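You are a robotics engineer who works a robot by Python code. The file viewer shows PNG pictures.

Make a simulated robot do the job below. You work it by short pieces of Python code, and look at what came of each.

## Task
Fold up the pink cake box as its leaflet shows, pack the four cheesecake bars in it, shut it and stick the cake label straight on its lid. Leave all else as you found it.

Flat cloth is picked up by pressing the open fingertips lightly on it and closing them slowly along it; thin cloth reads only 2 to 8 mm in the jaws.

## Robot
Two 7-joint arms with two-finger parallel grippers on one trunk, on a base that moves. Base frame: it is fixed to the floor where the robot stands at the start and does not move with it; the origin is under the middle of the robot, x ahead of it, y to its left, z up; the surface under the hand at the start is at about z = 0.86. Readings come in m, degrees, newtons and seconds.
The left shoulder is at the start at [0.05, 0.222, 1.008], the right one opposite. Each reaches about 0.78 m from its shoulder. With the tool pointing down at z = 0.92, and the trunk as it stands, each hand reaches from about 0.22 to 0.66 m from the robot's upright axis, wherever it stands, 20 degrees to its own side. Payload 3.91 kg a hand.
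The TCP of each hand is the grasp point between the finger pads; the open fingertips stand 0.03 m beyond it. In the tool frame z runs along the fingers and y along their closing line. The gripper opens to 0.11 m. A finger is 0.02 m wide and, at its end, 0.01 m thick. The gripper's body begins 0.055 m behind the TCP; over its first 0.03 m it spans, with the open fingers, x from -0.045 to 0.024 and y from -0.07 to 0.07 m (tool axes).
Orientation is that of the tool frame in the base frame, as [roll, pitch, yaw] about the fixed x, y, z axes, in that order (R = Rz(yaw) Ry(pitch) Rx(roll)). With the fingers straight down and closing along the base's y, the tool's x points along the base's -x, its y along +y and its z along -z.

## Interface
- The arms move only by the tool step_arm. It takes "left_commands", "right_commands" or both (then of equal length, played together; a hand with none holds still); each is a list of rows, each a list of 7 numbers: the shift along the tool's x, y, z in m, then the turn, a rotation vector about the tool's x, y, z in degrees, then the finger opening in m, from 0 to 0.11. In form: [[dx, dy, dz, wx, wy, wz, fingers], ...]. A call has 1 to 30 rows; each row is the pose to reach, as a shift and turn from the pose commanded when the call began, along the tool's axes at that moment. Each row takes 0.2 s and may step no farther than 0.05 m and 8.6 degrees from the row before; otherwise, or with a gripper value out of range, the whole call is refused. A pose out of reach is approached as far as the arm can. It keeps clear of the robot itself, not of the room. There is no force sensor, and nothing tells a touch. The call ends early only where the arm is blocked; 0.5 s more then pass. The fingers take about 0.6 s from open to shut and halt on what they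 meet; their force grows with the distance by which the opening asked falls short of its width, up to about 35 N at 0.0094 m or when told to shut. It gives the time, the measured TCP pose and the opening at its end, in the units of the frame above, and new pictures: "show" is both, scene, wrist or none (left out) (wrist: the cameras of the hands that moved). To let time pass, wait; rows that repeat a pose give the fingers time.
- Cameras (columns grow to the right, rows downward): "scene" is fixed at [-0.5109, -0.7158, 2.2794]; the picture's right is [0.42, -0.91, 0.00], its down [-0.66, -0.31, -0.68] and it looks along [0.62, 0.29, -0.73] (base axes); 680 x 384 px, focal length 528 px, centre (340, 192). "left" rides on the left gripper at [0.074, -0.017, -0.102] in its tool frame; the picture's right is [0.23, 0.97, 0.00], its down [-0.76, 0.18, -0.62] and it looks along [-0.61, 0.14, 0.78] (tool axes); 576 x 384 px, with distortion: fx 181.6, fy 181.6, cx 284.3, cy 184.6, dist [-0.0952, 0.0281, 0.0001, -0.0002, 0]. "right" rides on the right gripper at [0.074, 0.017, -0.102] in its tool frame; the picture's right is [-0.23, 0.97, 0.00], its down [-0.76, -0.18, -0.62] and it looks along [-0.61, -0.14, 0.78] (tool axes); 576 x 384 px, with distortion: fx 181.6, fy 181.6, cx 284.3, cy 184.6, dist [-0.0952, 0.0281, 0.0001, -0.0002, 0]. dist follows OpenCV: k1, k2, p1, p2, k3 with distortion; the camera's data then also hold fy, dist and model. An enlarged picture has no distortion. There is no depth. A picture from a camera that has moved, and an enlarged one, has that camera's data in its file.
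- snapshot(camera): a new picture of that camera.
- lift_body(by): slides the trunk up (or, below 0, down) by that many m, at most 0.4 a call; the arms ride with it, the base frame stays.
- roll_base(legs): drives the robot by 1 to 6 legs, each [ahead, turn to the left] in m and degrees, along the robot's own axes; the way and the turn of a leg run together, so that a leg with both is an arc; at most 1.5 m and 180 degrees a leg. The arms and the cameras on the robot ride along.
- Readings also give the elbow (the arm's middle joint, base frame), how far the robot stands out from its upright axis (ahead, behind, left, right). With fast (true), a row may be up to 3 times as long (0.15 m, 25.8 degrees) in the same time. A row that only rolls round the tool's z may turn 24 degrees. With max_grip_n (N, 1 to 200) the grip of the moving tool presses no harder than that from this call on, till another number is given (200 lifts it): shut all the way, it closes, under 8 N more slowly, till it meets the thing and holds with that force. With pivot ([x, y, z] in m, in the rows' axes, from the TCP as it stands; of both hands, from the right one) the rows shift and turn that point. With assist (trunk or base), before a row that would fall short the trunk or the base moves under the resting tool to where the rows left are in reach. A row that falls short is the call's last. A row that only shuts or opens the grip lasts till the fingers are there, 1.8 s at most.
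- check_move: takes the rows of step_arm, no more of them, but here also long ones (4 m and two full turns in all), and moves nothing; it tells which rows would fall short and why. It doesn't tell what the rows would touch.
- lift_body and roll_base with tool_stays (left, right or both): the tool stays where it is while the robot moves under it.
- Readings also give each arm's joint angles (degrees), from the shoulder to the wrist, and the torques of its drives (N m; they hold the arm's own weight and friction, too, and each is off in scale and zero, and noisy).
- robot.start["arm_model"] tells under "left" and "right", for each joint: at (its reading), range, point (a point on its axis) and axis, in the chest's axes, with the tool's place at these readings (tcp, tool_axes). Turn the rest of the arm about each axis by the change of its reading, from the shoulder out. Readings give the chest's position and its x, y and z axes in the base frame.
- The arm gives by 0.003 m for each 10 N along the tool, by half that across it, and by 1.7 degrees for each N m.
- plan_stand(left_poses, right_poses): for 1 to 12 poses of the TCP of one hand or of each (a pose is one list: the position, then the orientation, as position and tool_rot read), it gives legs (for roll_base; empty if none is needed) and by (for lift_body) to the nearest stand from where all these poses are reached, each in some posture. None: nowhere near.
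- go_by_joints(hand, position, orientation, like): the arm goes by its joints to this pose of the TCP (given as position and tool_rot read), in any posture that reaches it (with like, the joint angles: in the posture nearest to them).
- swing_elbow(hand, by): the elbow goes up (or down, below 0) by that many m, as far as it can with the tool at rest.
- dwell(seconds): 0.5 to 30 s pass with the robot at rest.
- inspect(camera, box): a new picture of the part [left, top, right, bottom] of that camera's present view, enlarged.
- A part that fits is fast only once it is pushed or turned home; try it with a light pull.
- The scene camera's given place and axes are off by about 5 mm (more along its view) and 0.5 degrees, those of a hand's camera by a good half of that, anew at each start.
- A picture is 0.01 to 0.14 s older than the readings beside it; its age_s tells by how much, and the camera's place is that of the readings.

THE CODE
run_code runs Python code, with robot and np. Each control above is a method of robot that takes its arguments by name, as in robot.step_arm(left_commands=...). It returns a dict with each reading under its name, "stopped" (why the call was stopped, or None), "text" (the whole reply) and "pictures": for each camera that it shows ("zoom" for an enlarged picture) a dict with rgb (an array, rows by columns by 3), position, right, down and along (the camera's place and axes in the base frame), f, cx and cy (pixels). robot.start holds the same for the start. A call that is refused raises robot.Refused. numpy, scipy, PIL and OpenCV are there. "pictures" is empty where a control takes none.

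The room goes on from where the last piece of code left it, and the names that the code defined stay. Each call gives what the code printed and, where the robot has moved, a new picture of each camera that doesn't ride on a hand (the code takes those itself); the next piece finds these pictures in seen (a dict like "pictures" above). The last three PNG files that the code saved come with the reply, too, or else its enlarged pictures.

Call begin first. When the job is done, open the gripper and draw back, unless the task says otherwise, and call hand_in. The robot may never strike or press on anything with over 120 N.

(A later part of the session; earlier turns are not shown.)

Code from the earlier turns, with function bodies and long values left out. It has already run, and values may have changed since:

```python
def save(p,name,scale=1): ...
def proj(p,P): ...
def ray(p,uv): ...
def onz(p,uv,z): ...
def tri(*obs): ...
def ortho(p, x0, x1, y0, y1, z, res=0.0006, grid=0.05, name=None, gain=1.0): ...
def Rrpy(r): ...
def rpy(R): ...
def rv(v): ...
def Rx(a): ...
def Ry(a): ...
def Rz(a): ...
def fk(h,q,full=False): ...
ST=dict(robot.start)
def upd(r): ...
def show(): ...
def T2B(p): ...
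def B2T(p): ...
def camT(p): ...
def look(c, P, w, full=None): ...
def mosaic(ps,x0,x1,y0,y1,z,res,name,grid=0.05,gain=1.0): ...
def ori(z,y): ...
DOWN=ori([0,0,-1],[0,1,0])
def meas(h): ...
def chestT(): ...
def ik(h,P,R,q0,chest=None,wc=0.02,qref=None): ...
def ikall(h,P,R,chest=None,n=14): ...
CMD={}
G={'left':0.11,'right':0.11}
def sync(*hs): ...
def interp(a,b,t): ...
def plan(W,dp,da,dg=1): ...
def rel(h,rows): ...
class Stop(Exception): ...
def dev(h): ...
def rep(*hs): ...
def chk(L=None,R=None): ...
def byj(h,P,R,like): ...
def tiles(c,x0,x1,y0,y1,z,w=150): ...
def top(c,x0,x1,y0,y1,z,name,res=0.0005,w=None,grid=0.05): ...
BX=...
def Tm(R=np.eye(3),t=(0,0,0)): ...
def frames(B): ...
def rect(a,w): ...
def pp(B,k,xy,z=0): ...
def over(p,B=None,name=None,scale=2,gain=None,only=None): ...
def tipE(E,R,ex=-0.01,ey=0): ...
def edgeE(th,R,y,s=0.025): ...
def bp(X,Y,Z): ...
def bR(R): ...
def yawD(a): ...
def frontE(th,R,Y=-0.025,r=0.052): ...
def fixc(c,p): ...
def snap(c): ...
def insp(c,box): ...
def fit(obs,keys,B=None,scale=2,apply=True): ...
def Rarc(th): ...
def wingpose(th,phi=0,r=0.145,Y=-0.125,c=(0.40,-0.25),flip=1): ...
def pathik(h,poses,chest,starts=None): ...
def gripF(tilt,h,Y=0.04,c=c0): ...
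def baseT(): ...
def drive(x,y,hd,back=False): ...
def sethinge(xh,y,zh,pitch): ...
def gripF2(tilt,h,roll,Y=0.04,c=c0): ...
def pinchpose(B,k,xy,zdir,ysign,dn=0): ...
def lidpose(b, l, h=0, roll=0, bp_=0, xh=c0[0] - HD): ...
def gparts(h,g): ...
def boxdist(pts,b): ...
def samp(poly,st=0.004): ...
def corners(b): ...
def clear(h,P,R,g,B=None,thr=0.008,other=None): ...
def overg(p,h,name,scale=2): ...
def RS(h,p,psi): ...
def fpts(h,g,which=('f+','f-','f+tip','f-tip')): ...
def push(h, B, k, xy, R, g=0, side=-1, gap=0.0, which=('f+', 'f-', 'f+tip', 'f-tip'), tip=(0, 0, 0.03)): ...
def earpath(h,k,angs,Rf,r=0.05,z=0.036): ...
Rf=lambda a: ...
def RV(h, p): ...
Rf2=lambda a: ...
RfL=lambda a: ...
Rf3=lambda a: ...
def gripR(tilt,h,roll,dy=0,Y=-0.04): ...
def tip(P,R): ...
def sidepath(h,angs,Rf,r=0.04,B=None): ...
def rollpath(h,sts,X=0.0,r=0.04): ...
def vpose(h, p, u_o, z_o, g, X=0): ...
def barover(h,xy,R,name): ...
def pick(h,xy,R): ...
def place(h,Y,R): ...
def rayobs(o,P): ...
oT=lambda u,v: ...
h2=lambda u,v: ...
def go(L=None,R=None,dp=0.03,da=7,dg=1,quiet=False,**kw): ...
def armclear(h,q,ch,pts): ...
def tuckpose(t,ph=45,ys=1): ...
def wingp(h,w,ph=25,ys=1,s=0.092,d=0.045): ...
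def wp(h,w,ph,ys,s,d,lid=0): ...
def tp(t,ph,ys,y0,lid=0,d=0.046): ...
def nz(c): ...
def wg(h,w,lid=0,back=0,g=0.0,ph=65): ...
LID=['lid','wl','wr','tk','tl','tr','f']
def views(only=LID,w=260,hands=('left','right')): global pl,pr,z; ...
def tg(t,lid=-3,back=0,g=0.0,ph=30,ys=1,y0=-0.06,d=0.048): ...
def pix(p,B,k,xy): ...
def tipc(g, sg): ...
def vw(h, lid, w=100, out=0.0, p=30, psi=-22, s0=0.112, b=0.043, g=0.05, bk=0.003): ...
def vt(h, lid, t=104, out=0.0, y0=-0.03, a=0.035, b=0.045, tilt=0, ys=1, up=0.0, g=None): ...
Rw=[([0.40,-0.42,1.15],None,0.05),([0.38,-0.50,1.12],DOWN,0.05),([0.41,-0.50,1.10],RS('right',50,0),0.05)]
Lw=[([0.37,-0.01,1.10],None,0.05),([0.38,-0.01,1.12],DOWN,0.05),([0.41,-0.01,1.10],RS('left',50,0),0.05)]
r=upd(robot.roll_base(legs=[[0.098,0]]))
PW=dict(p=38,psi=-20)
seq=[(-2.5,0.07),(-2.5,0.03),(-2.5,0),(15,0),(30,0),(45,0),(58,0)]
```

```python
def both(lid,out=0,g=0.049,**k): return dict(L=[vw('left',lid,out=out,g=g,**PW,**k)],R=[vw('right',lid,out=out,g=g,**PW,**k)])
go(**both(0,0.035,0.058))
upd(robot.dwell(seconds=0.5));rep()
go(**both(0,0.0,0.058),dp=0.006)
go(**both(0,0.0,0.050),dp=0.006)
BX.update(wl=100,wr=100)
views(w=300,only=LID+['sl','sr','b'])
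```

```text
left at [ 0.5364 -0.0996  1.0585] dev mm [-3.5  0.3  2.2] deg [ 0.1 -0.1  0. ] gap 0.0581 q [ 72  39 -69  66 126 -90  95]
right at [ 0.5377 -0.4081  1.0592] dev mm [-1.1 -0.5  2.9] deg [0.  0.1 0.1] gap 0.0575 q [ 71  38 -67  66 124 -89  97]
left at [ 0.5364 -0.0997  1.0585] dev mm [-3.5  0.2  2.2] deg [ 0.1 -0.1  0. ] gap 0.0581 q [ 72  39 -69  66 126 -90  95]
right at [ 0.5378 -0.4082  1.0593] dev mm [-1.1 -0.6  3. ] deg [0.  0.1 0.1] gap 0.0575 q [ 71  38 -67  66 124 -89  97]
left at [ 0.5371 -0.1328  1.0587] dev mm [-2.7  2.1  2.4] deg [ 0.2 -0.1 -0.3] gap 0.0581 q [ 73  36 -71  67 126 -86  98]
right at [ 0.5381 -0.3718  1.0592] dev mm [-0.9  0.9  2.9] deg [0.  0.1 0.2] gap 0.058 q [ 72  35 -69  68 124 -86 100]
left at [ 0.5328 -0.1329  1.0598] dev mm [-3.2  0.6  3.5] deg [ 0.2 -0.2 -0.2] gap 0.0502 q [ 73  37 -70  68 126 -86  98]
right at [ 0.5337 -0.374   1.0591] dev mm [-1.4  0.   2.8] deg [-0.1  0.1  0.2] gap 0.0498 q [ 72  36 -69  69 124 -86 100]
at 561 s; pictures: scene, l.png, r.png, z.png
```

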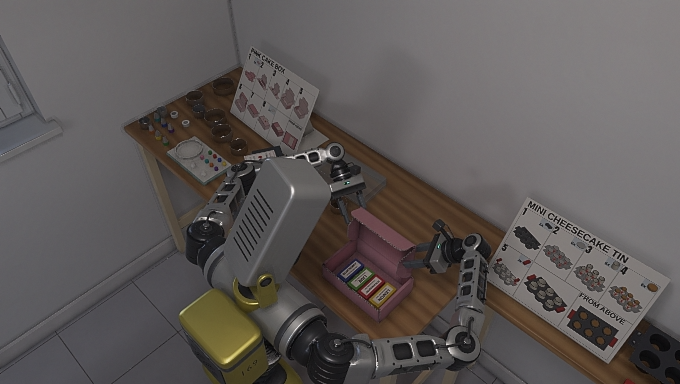

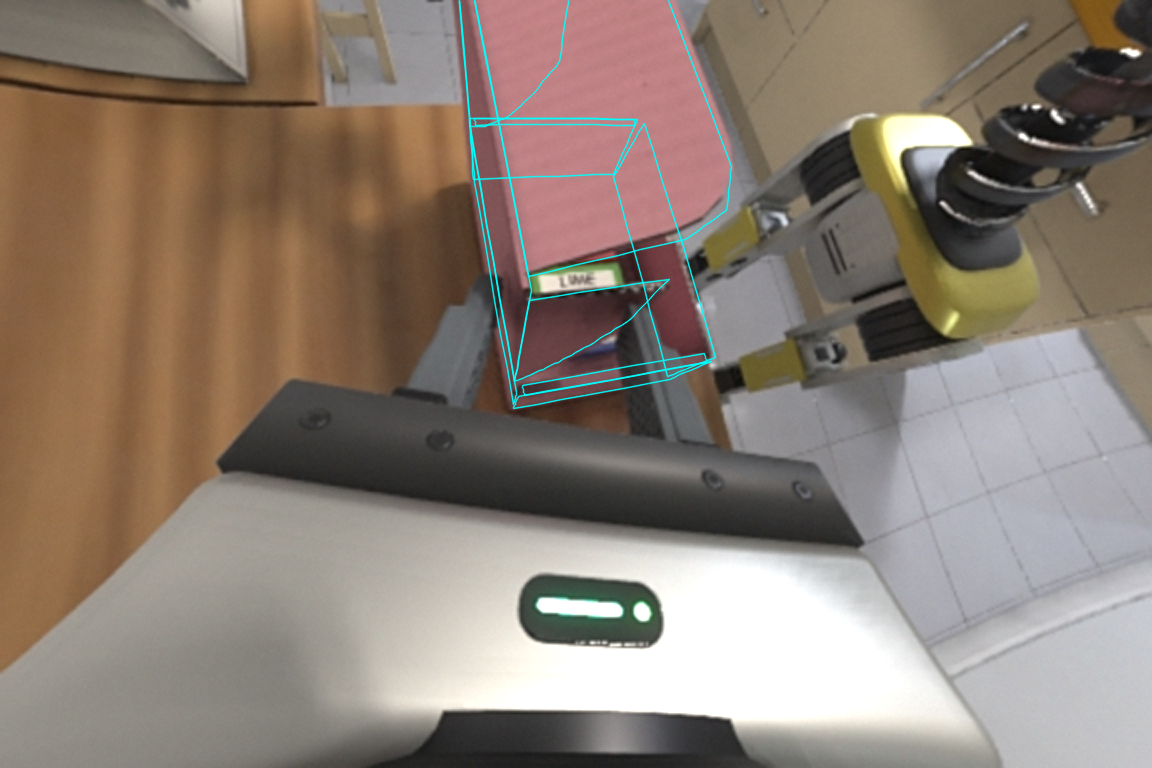

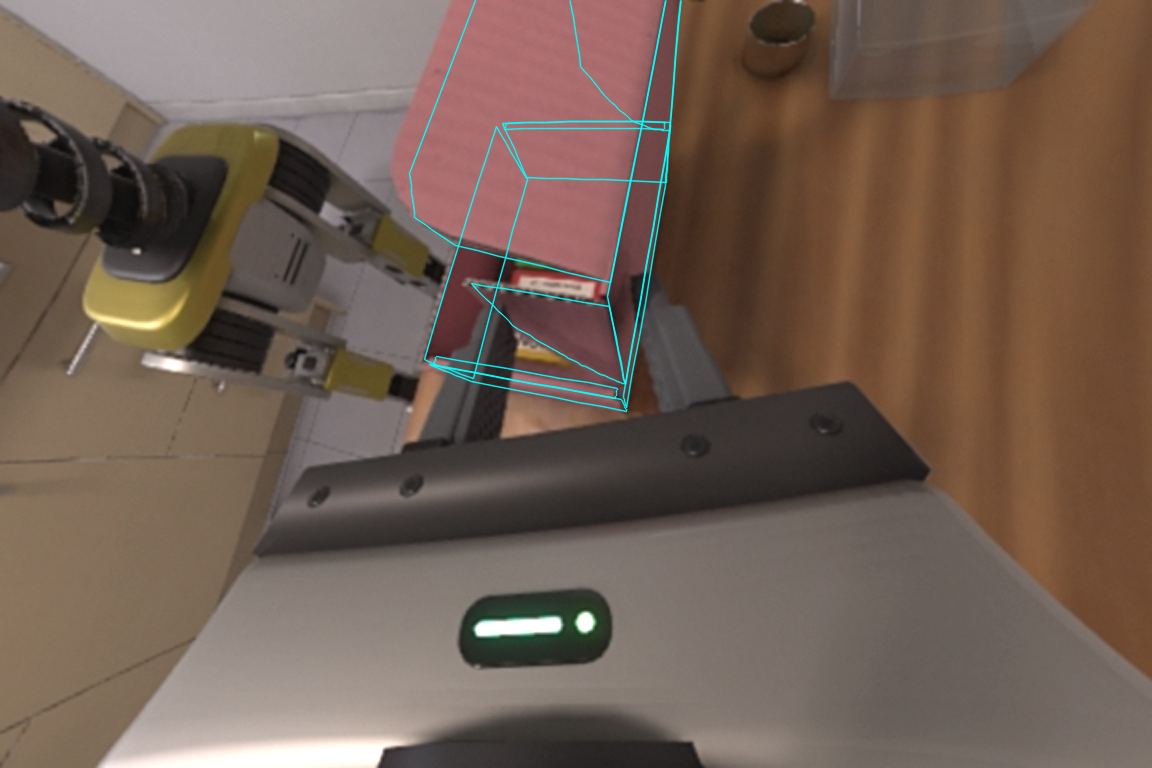

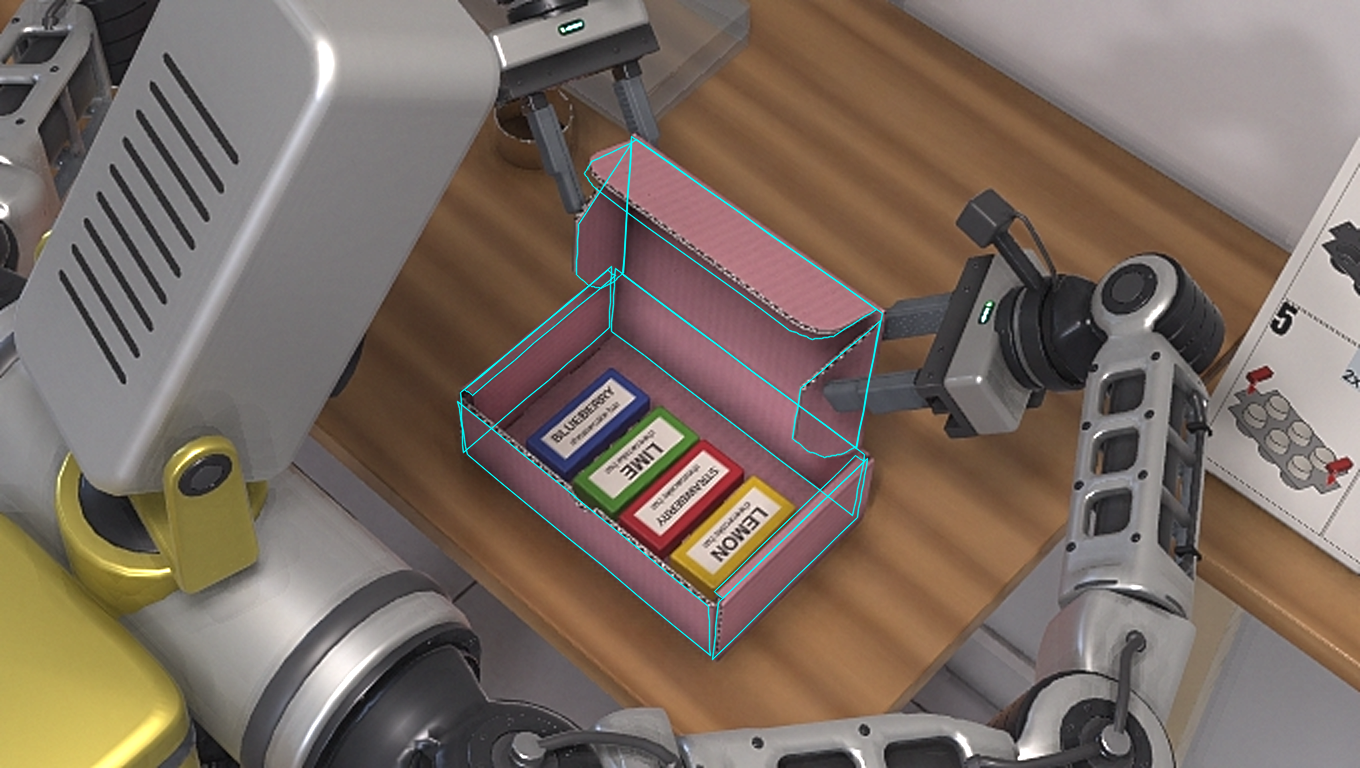

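```python
sync()
def arc(ls,g=0.049,**k): return dict(L=[vw('left',l,g=g,**PW,**k) for l in ls],R=[vw('right',l,g=g,**PW,**k) for l in ls])
go(**arc(np.linspace(0,30,11)))
BX.update(lid=30,tk=71)
views(w=300,only=LID+['sl','sr','b'])
```

```text
left at [ 0.4761 -0.1328  1.0358] dev mm [ 0.8  0.3 -0.9] deg [-0.   0.   0.2] gap 0.0486 q [ 62  56 -68 105 109 -57  93]
right at [ 0.4744 -0.3744  1.0362] dev mm [ 0.  -0.4 -0.5] deg [ 0.  -0.4 -0.1] gap 0.0498 q [ 61  55 -67 107 107 -56  96]
at 563 s; pictures: scene, l.png, r.png, z.png
```

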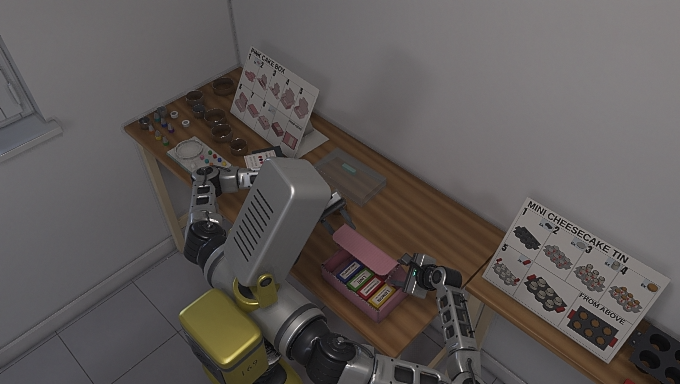

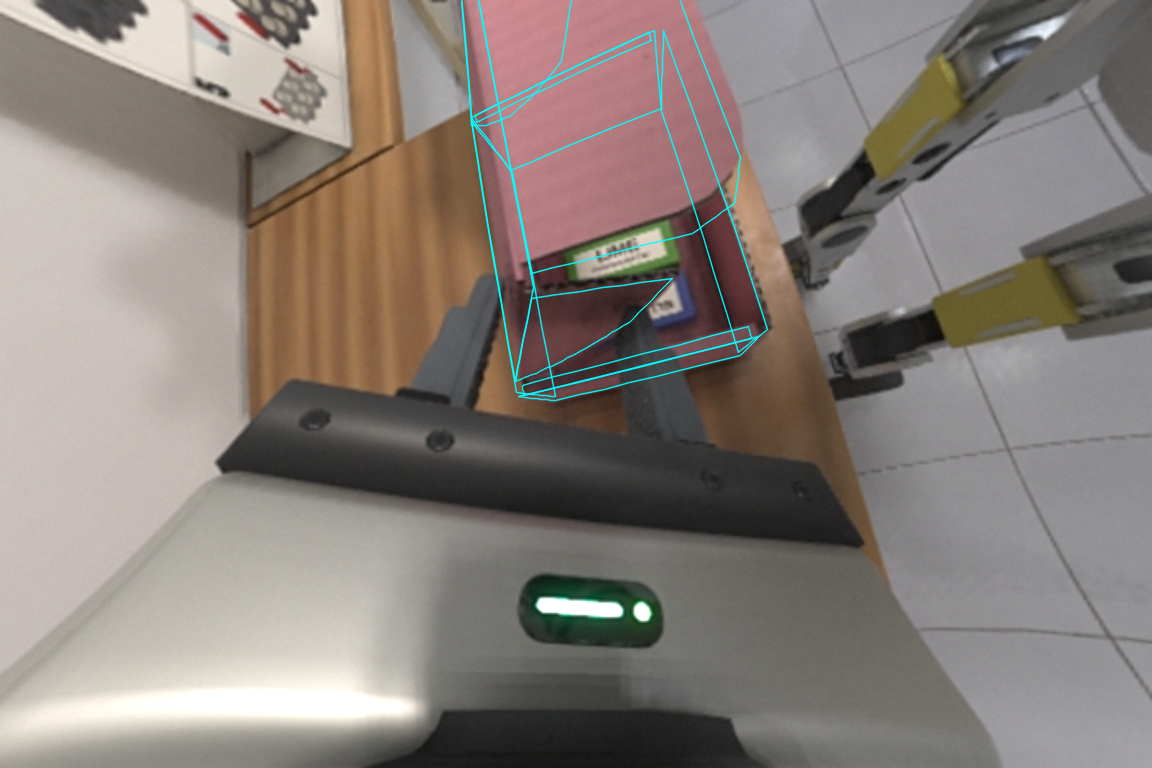

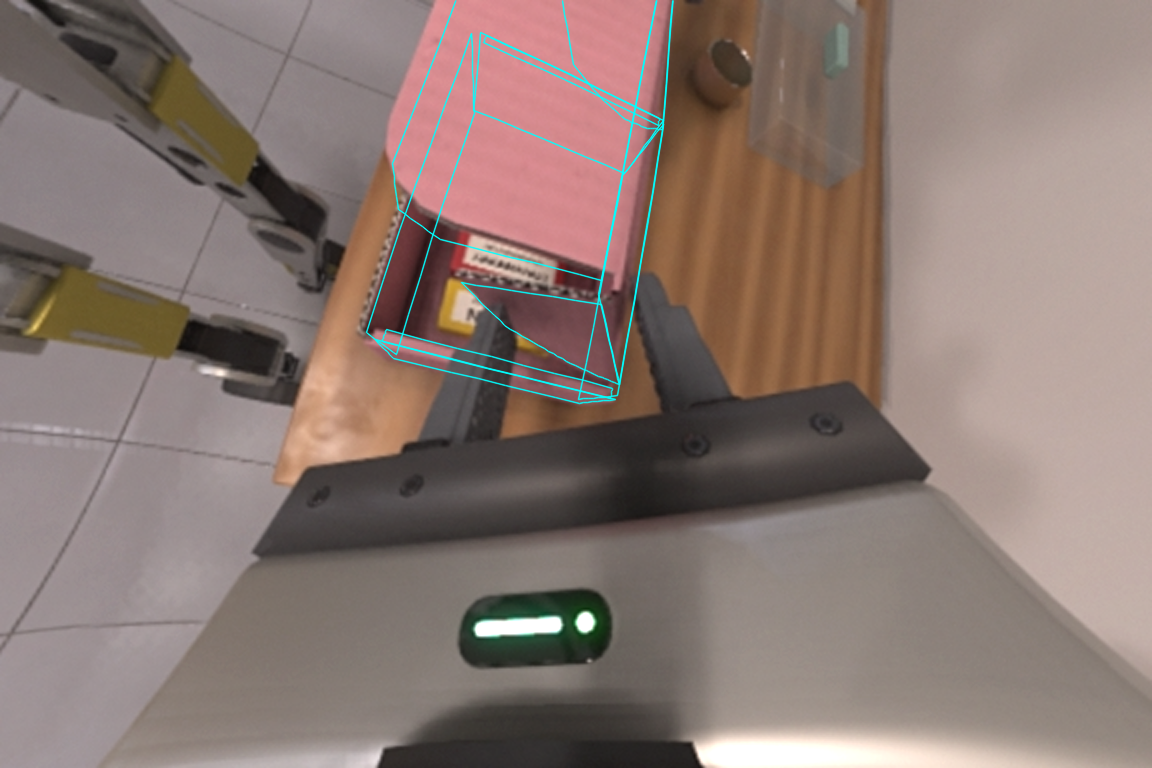

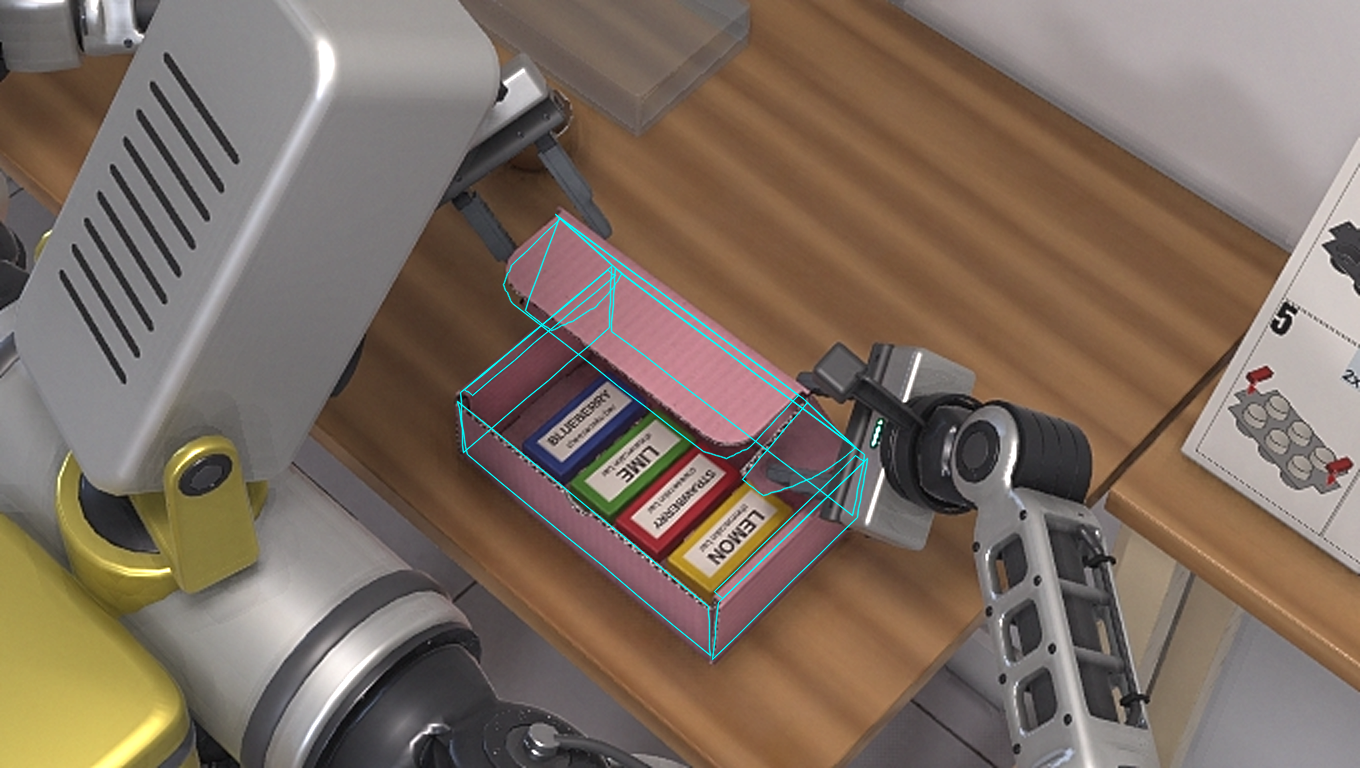

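```python
go(**arc(np.linspace(30,58,11)[1:]))
BX.update(lid=56.5,x=0.4635)
views(w=260,only=LID+['sl','sr','b'])
```

```text
left at [ 0.4361 -0.1325  0.9907] dev mm [ 1.3  0.4 -2.6] deg [-0.2 -0.3  0.2] gap 0.0486 q [ 48  67 -72 123  82 -26  88]
right at [ 0.4329 -0.3735  0.9924] dev mm [-1.1  0.4 -0.9] deg [-0.   0.1 -0.2] gap 0.0497 q [ 46  65 -70 124  74 -28  96]
at 566 s; pictures: scene, l.png, r.png, z.png
```

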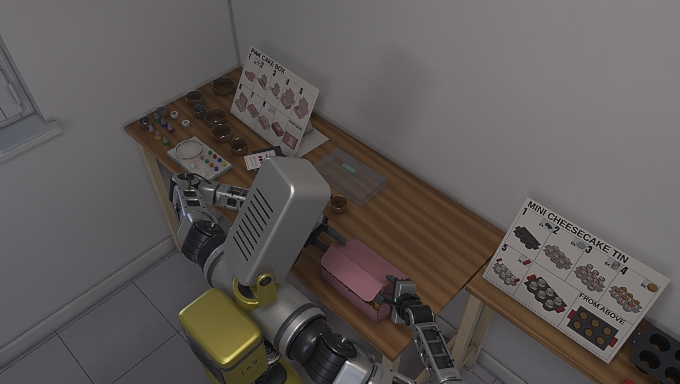

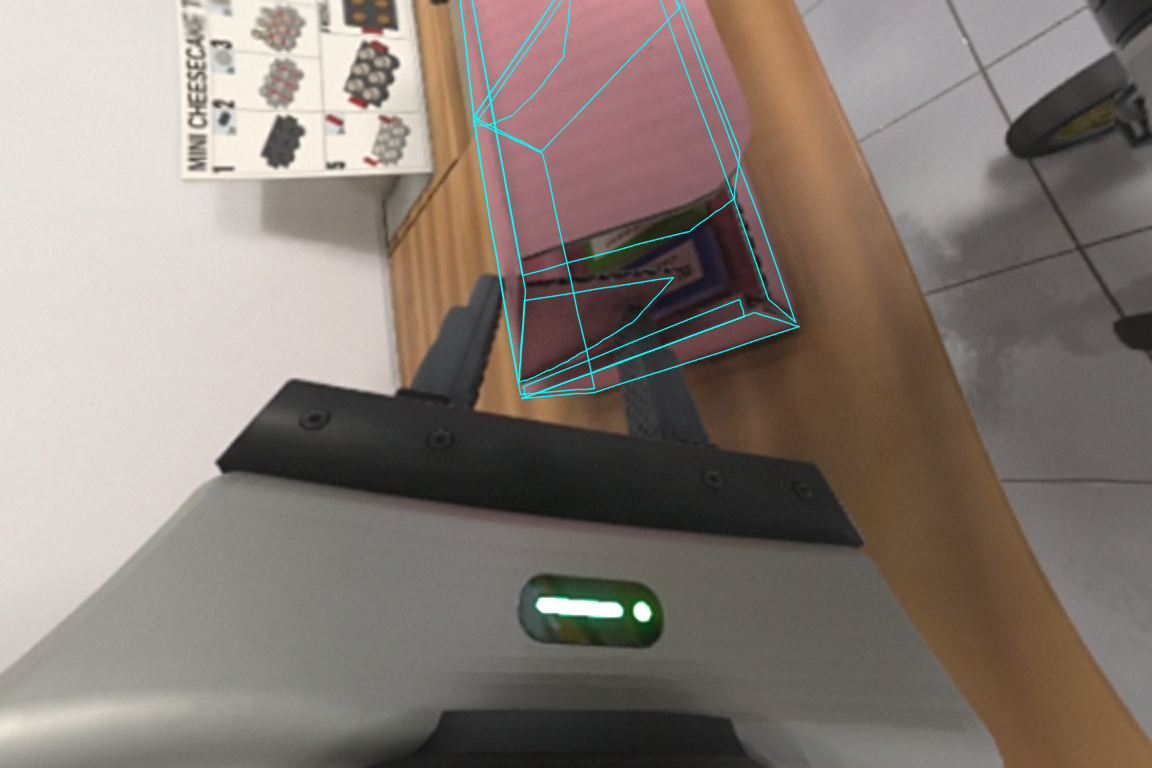

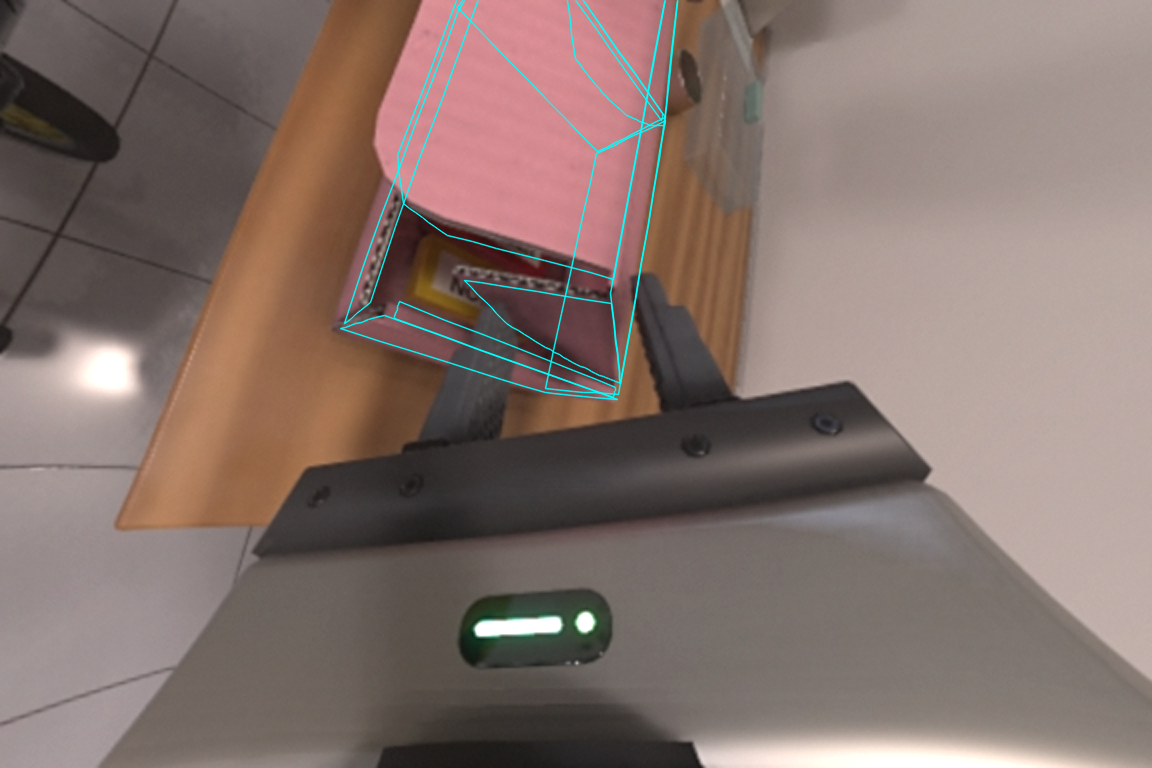

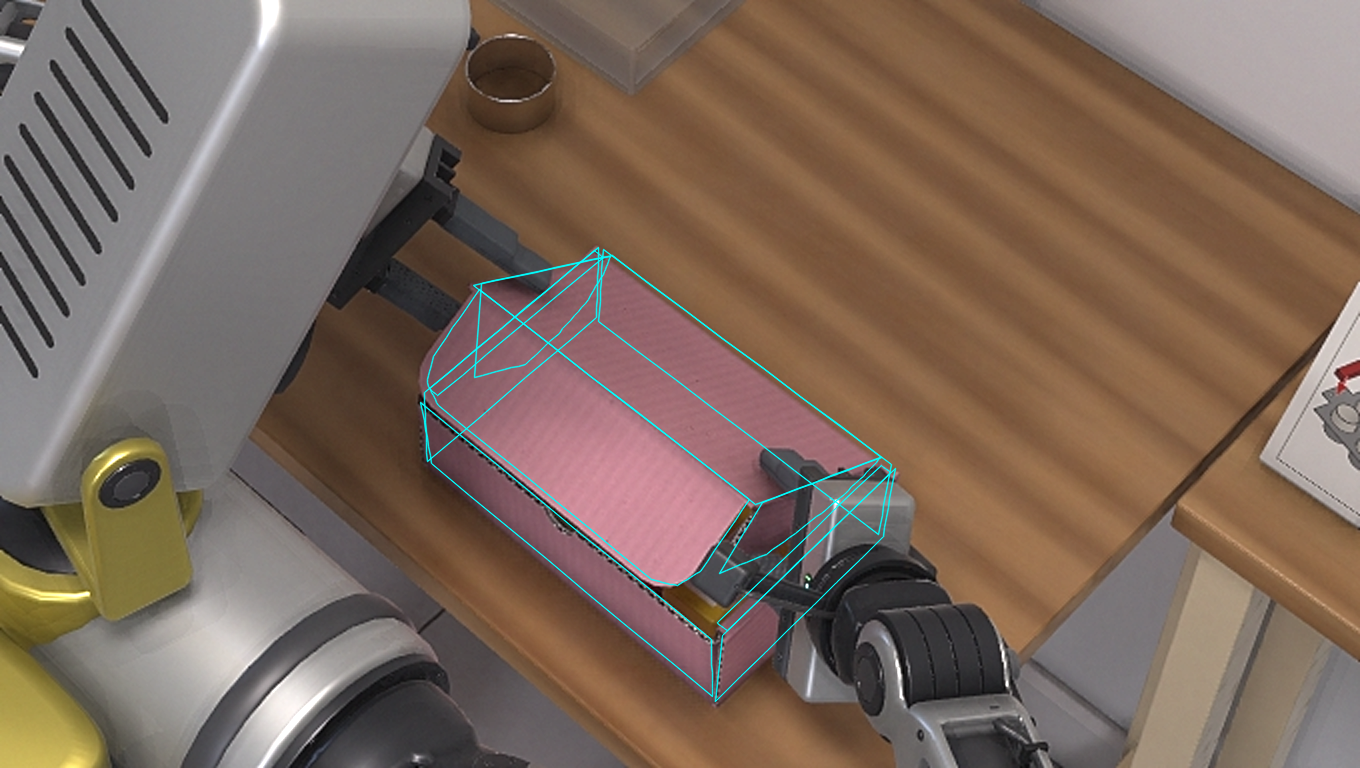

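```python
go(**both(58,0.008),dp=0.004)
go(R=[vw('right',57.5,out=0.03,g=0.055,**PW),vw('right',57,out=0.06,g=0.055,**PW)],dp=0.01)
BX.update(lid=54.5,b=90.3,x=0.4630,wl=91,wr=91)
views(w=260,only=LID+['sl','sr','b'])
```

```text
left at [ 0.4338 -0.1254  0.9915] dev mm [ 0.5 -0.4 -1.8] deg [ 0.  -0.1 -0. ] gap 0.0488 q [ 48  69 -72 123  85 -26  85]
right at [ 0.4321 -0.381   0.9923] dev mm [-0.4  0.8 -1. ] deg [-0.   0.1 -0.2] gap 0.0496 q [ 46  67 -70 124  77 -27  93]
right at [ 0.4352 -0.4321  0.9973] dev mm [ 0.3  0.7 -0.2] deg [ 0.  -0.4 -0.3] gap 0.0547 q [ 45  75 -68 121 101 -27  70]
at 568 s; pictures: scene, l.png, r.png, z.png
```

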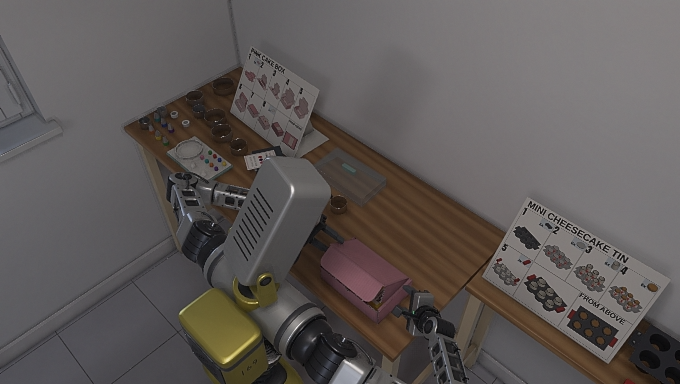

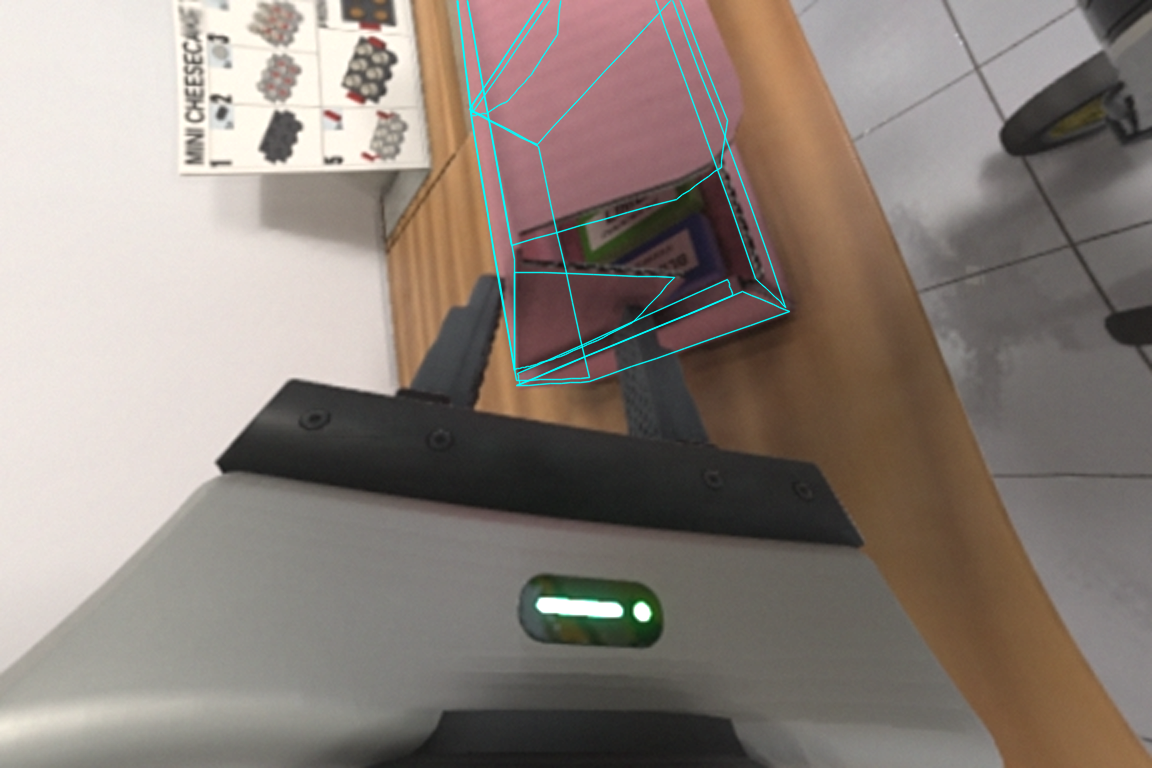

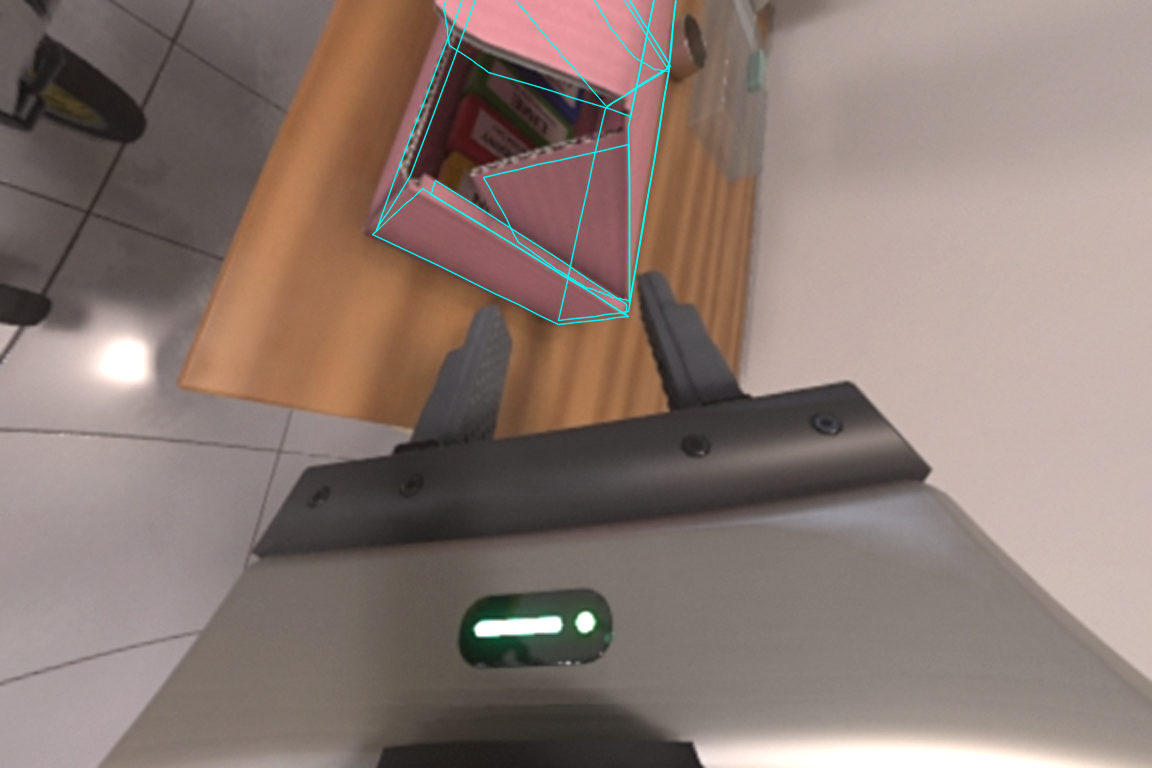

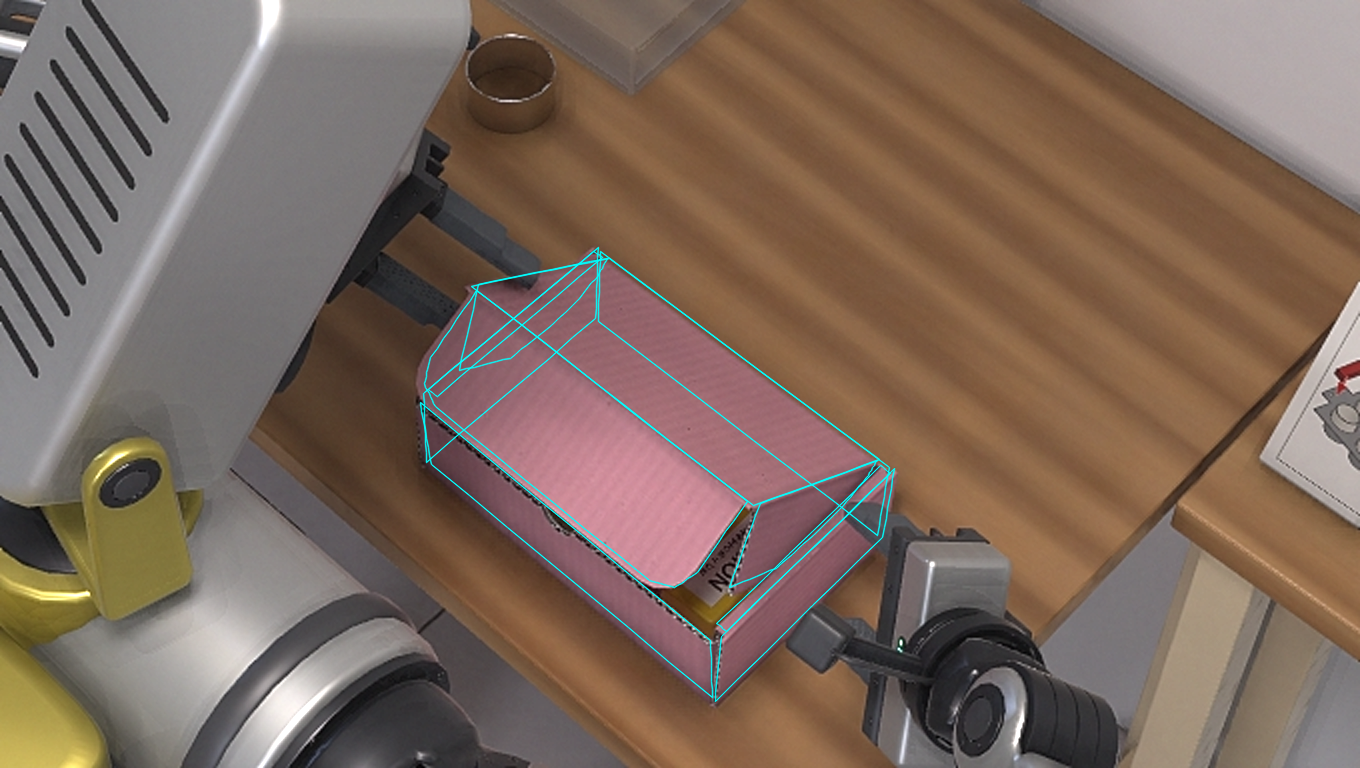

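```python
BX.update(x=0.4617,lid=55.5,y=-0.2530)
def vr(lid,**k): return vt('right',lid,y0=0.0,**k)
P0,R0,g0=vr(55.5,out=0.03,up=0.05)
W=[([0.42,-0.45,1.09],None,g0),([0.40,-0.40,1.12],bR(Ry(-15)@DOWN),g0),([P0[0],-0.33,1.11],R0,g0),(P0,R0,g0),vr(55.5,out=0.028,up=0.012)]
oth=(*CMD['left'],G['left'])
a=(*CMD['right'],G['right'])
for w in W:
    w=(np.array(w[0]),a[1] if w[1] is None else w[1],w[2])
    print([clear('right',*interp(a,w,u),thr=0.01,other=oth) for u in (0.33,0.66,1)]);a=w
r=chk(R=W[:2])
if 'every row' in r['text']:
    go(R=W[:2])
    r=chk(R=W[2:]+[vr(55.5),vr(70),vr(70,out=0.015),vr(82,out=0.015,g=0.08)])
    if 'every row' in r['text']: go(R=W[2:])
views(w=260,only=LID+['sl','sr','b'])
```

```text
[{}, {}, {}]
[{}, {}, {}]
[{}, {}, {}]
[{}, {}, {}]
[{}, {}, {'f+tip:tk': 6}]
every row is in reach
right at [ 0.4    -0.3995  1.12  ] dev mm [-0.   0.5  0. ] deg [ 0.2 -0.3 -0.2] gap 0.0528 q [  87   44  -71  130   84 -103   83]
every row is in reach
right at [ 0.3914 -0.2525  1.0397] dev mm [-0.6  0.3  0.7] deg [-0.  -0.4 -0.1] gap 0.0528 q [ 90  13 -95 122  62 -95  19]
at 576 s; pictures: scene, l.png, r.png, z.png
```

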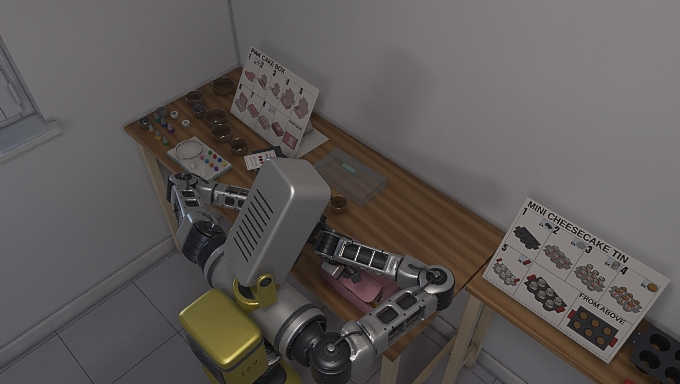

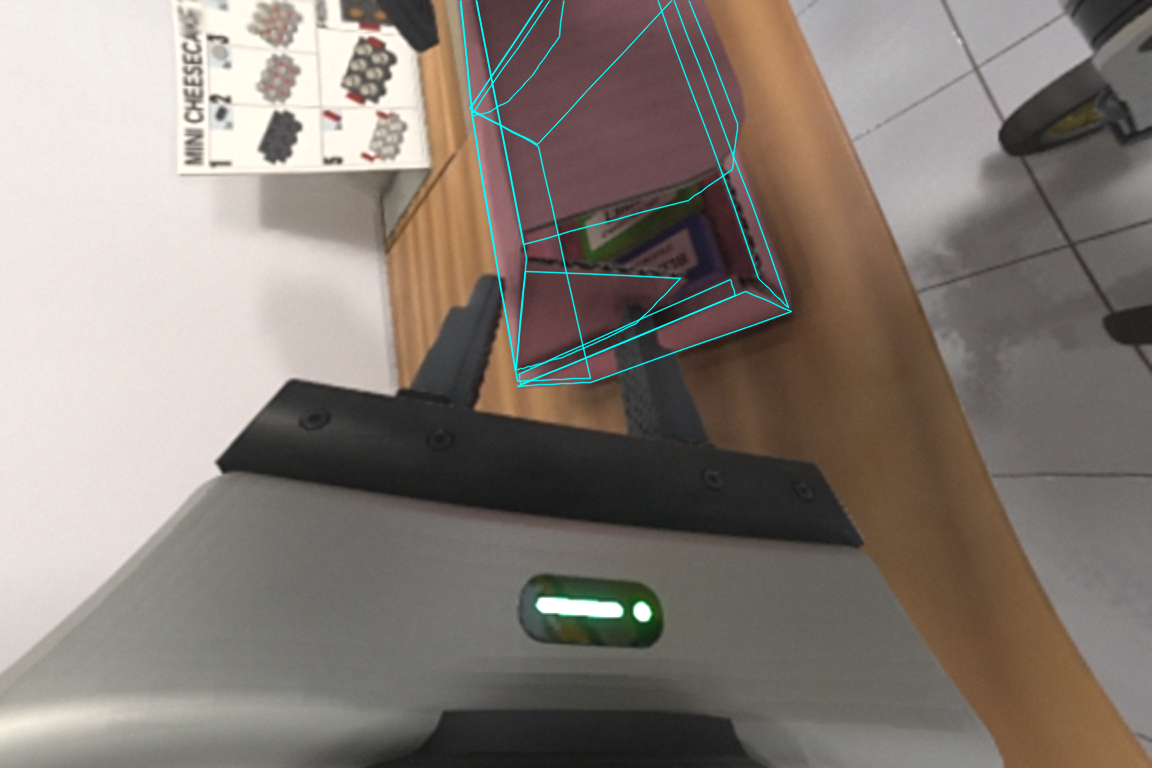

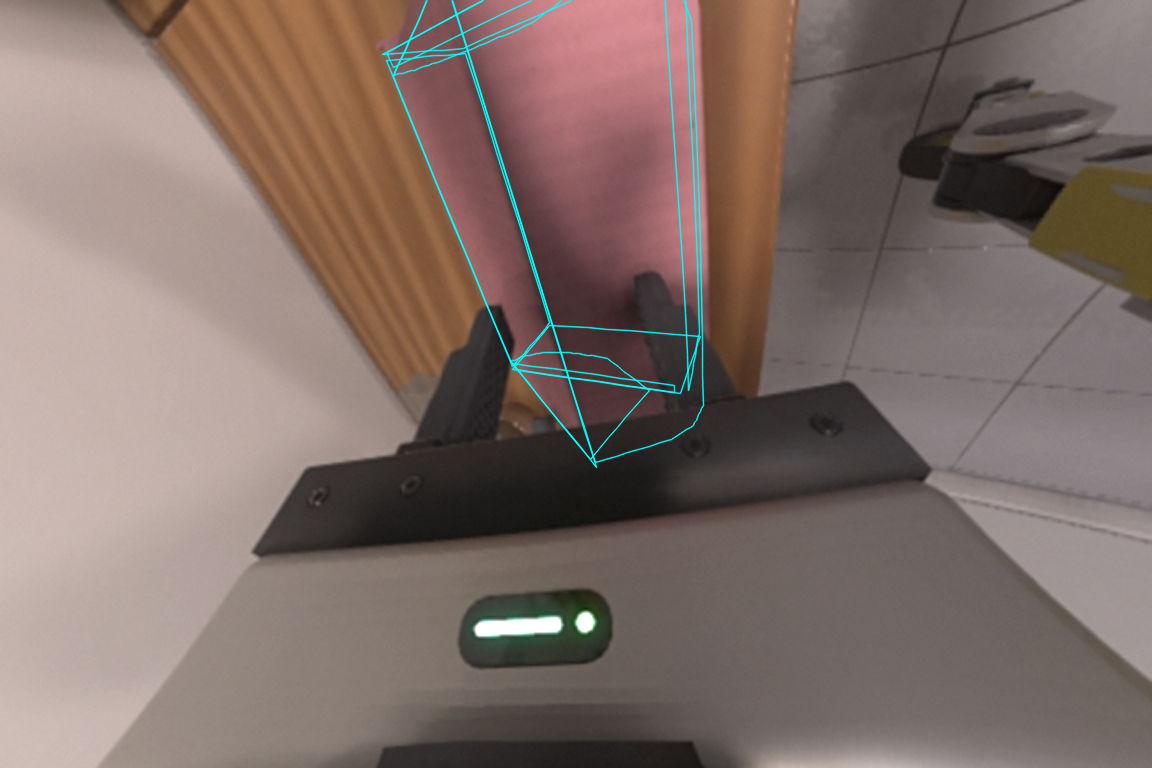

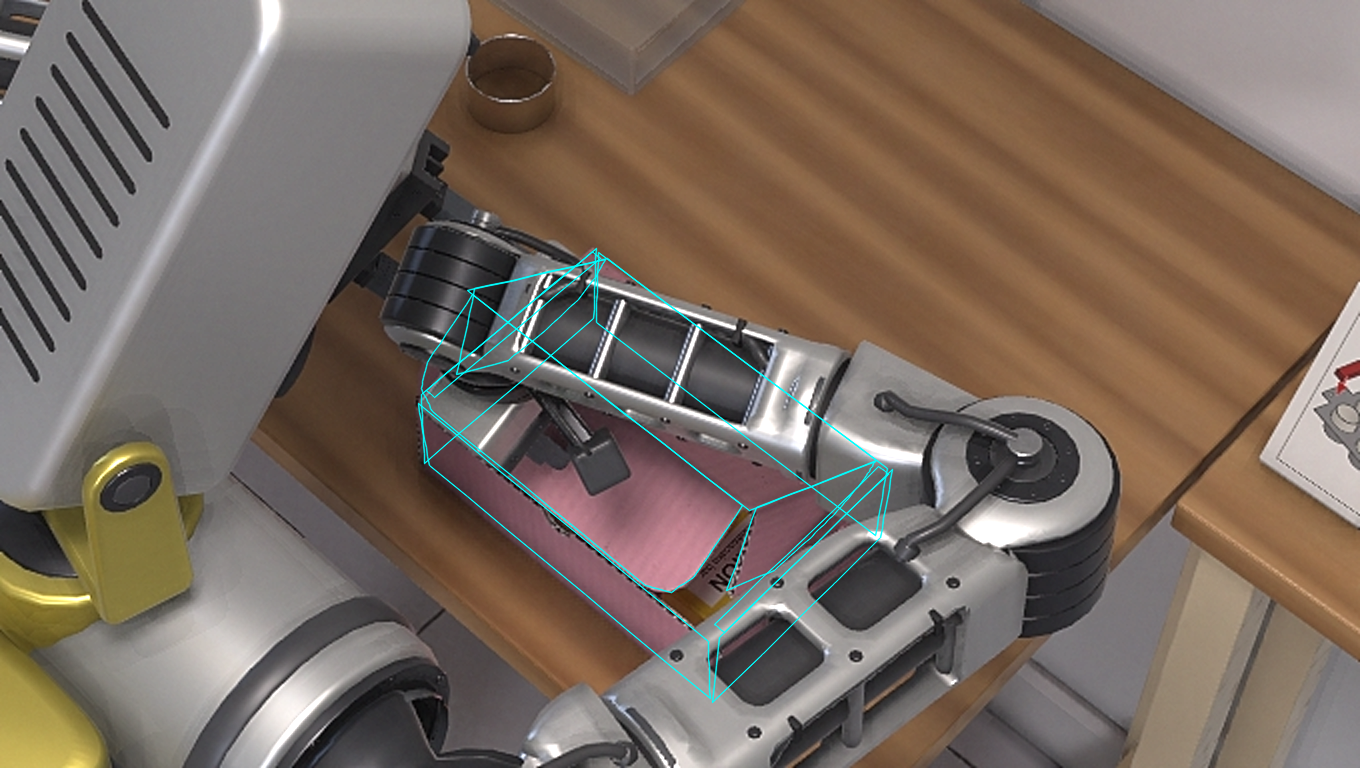

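```python
go(R=[vr(55.5,out=0.024,up=0.003),vr(55.5,out=0.010,up=0.002)],dp=0.004)
BX.update(tk=90)
views(w=260,only=LID+['sl','sr','b'])
```

```text
right at [ 0.4013 -0.2529  1.0214] dev mm [ 0.1 -0.1  0.8] deg [-0.  -0.2 -0.1] gap 0.053 q [ 88  14 -97 120  59 -92  18]
at 578 s; pictures: scene, l.png, r.png, z.png
```

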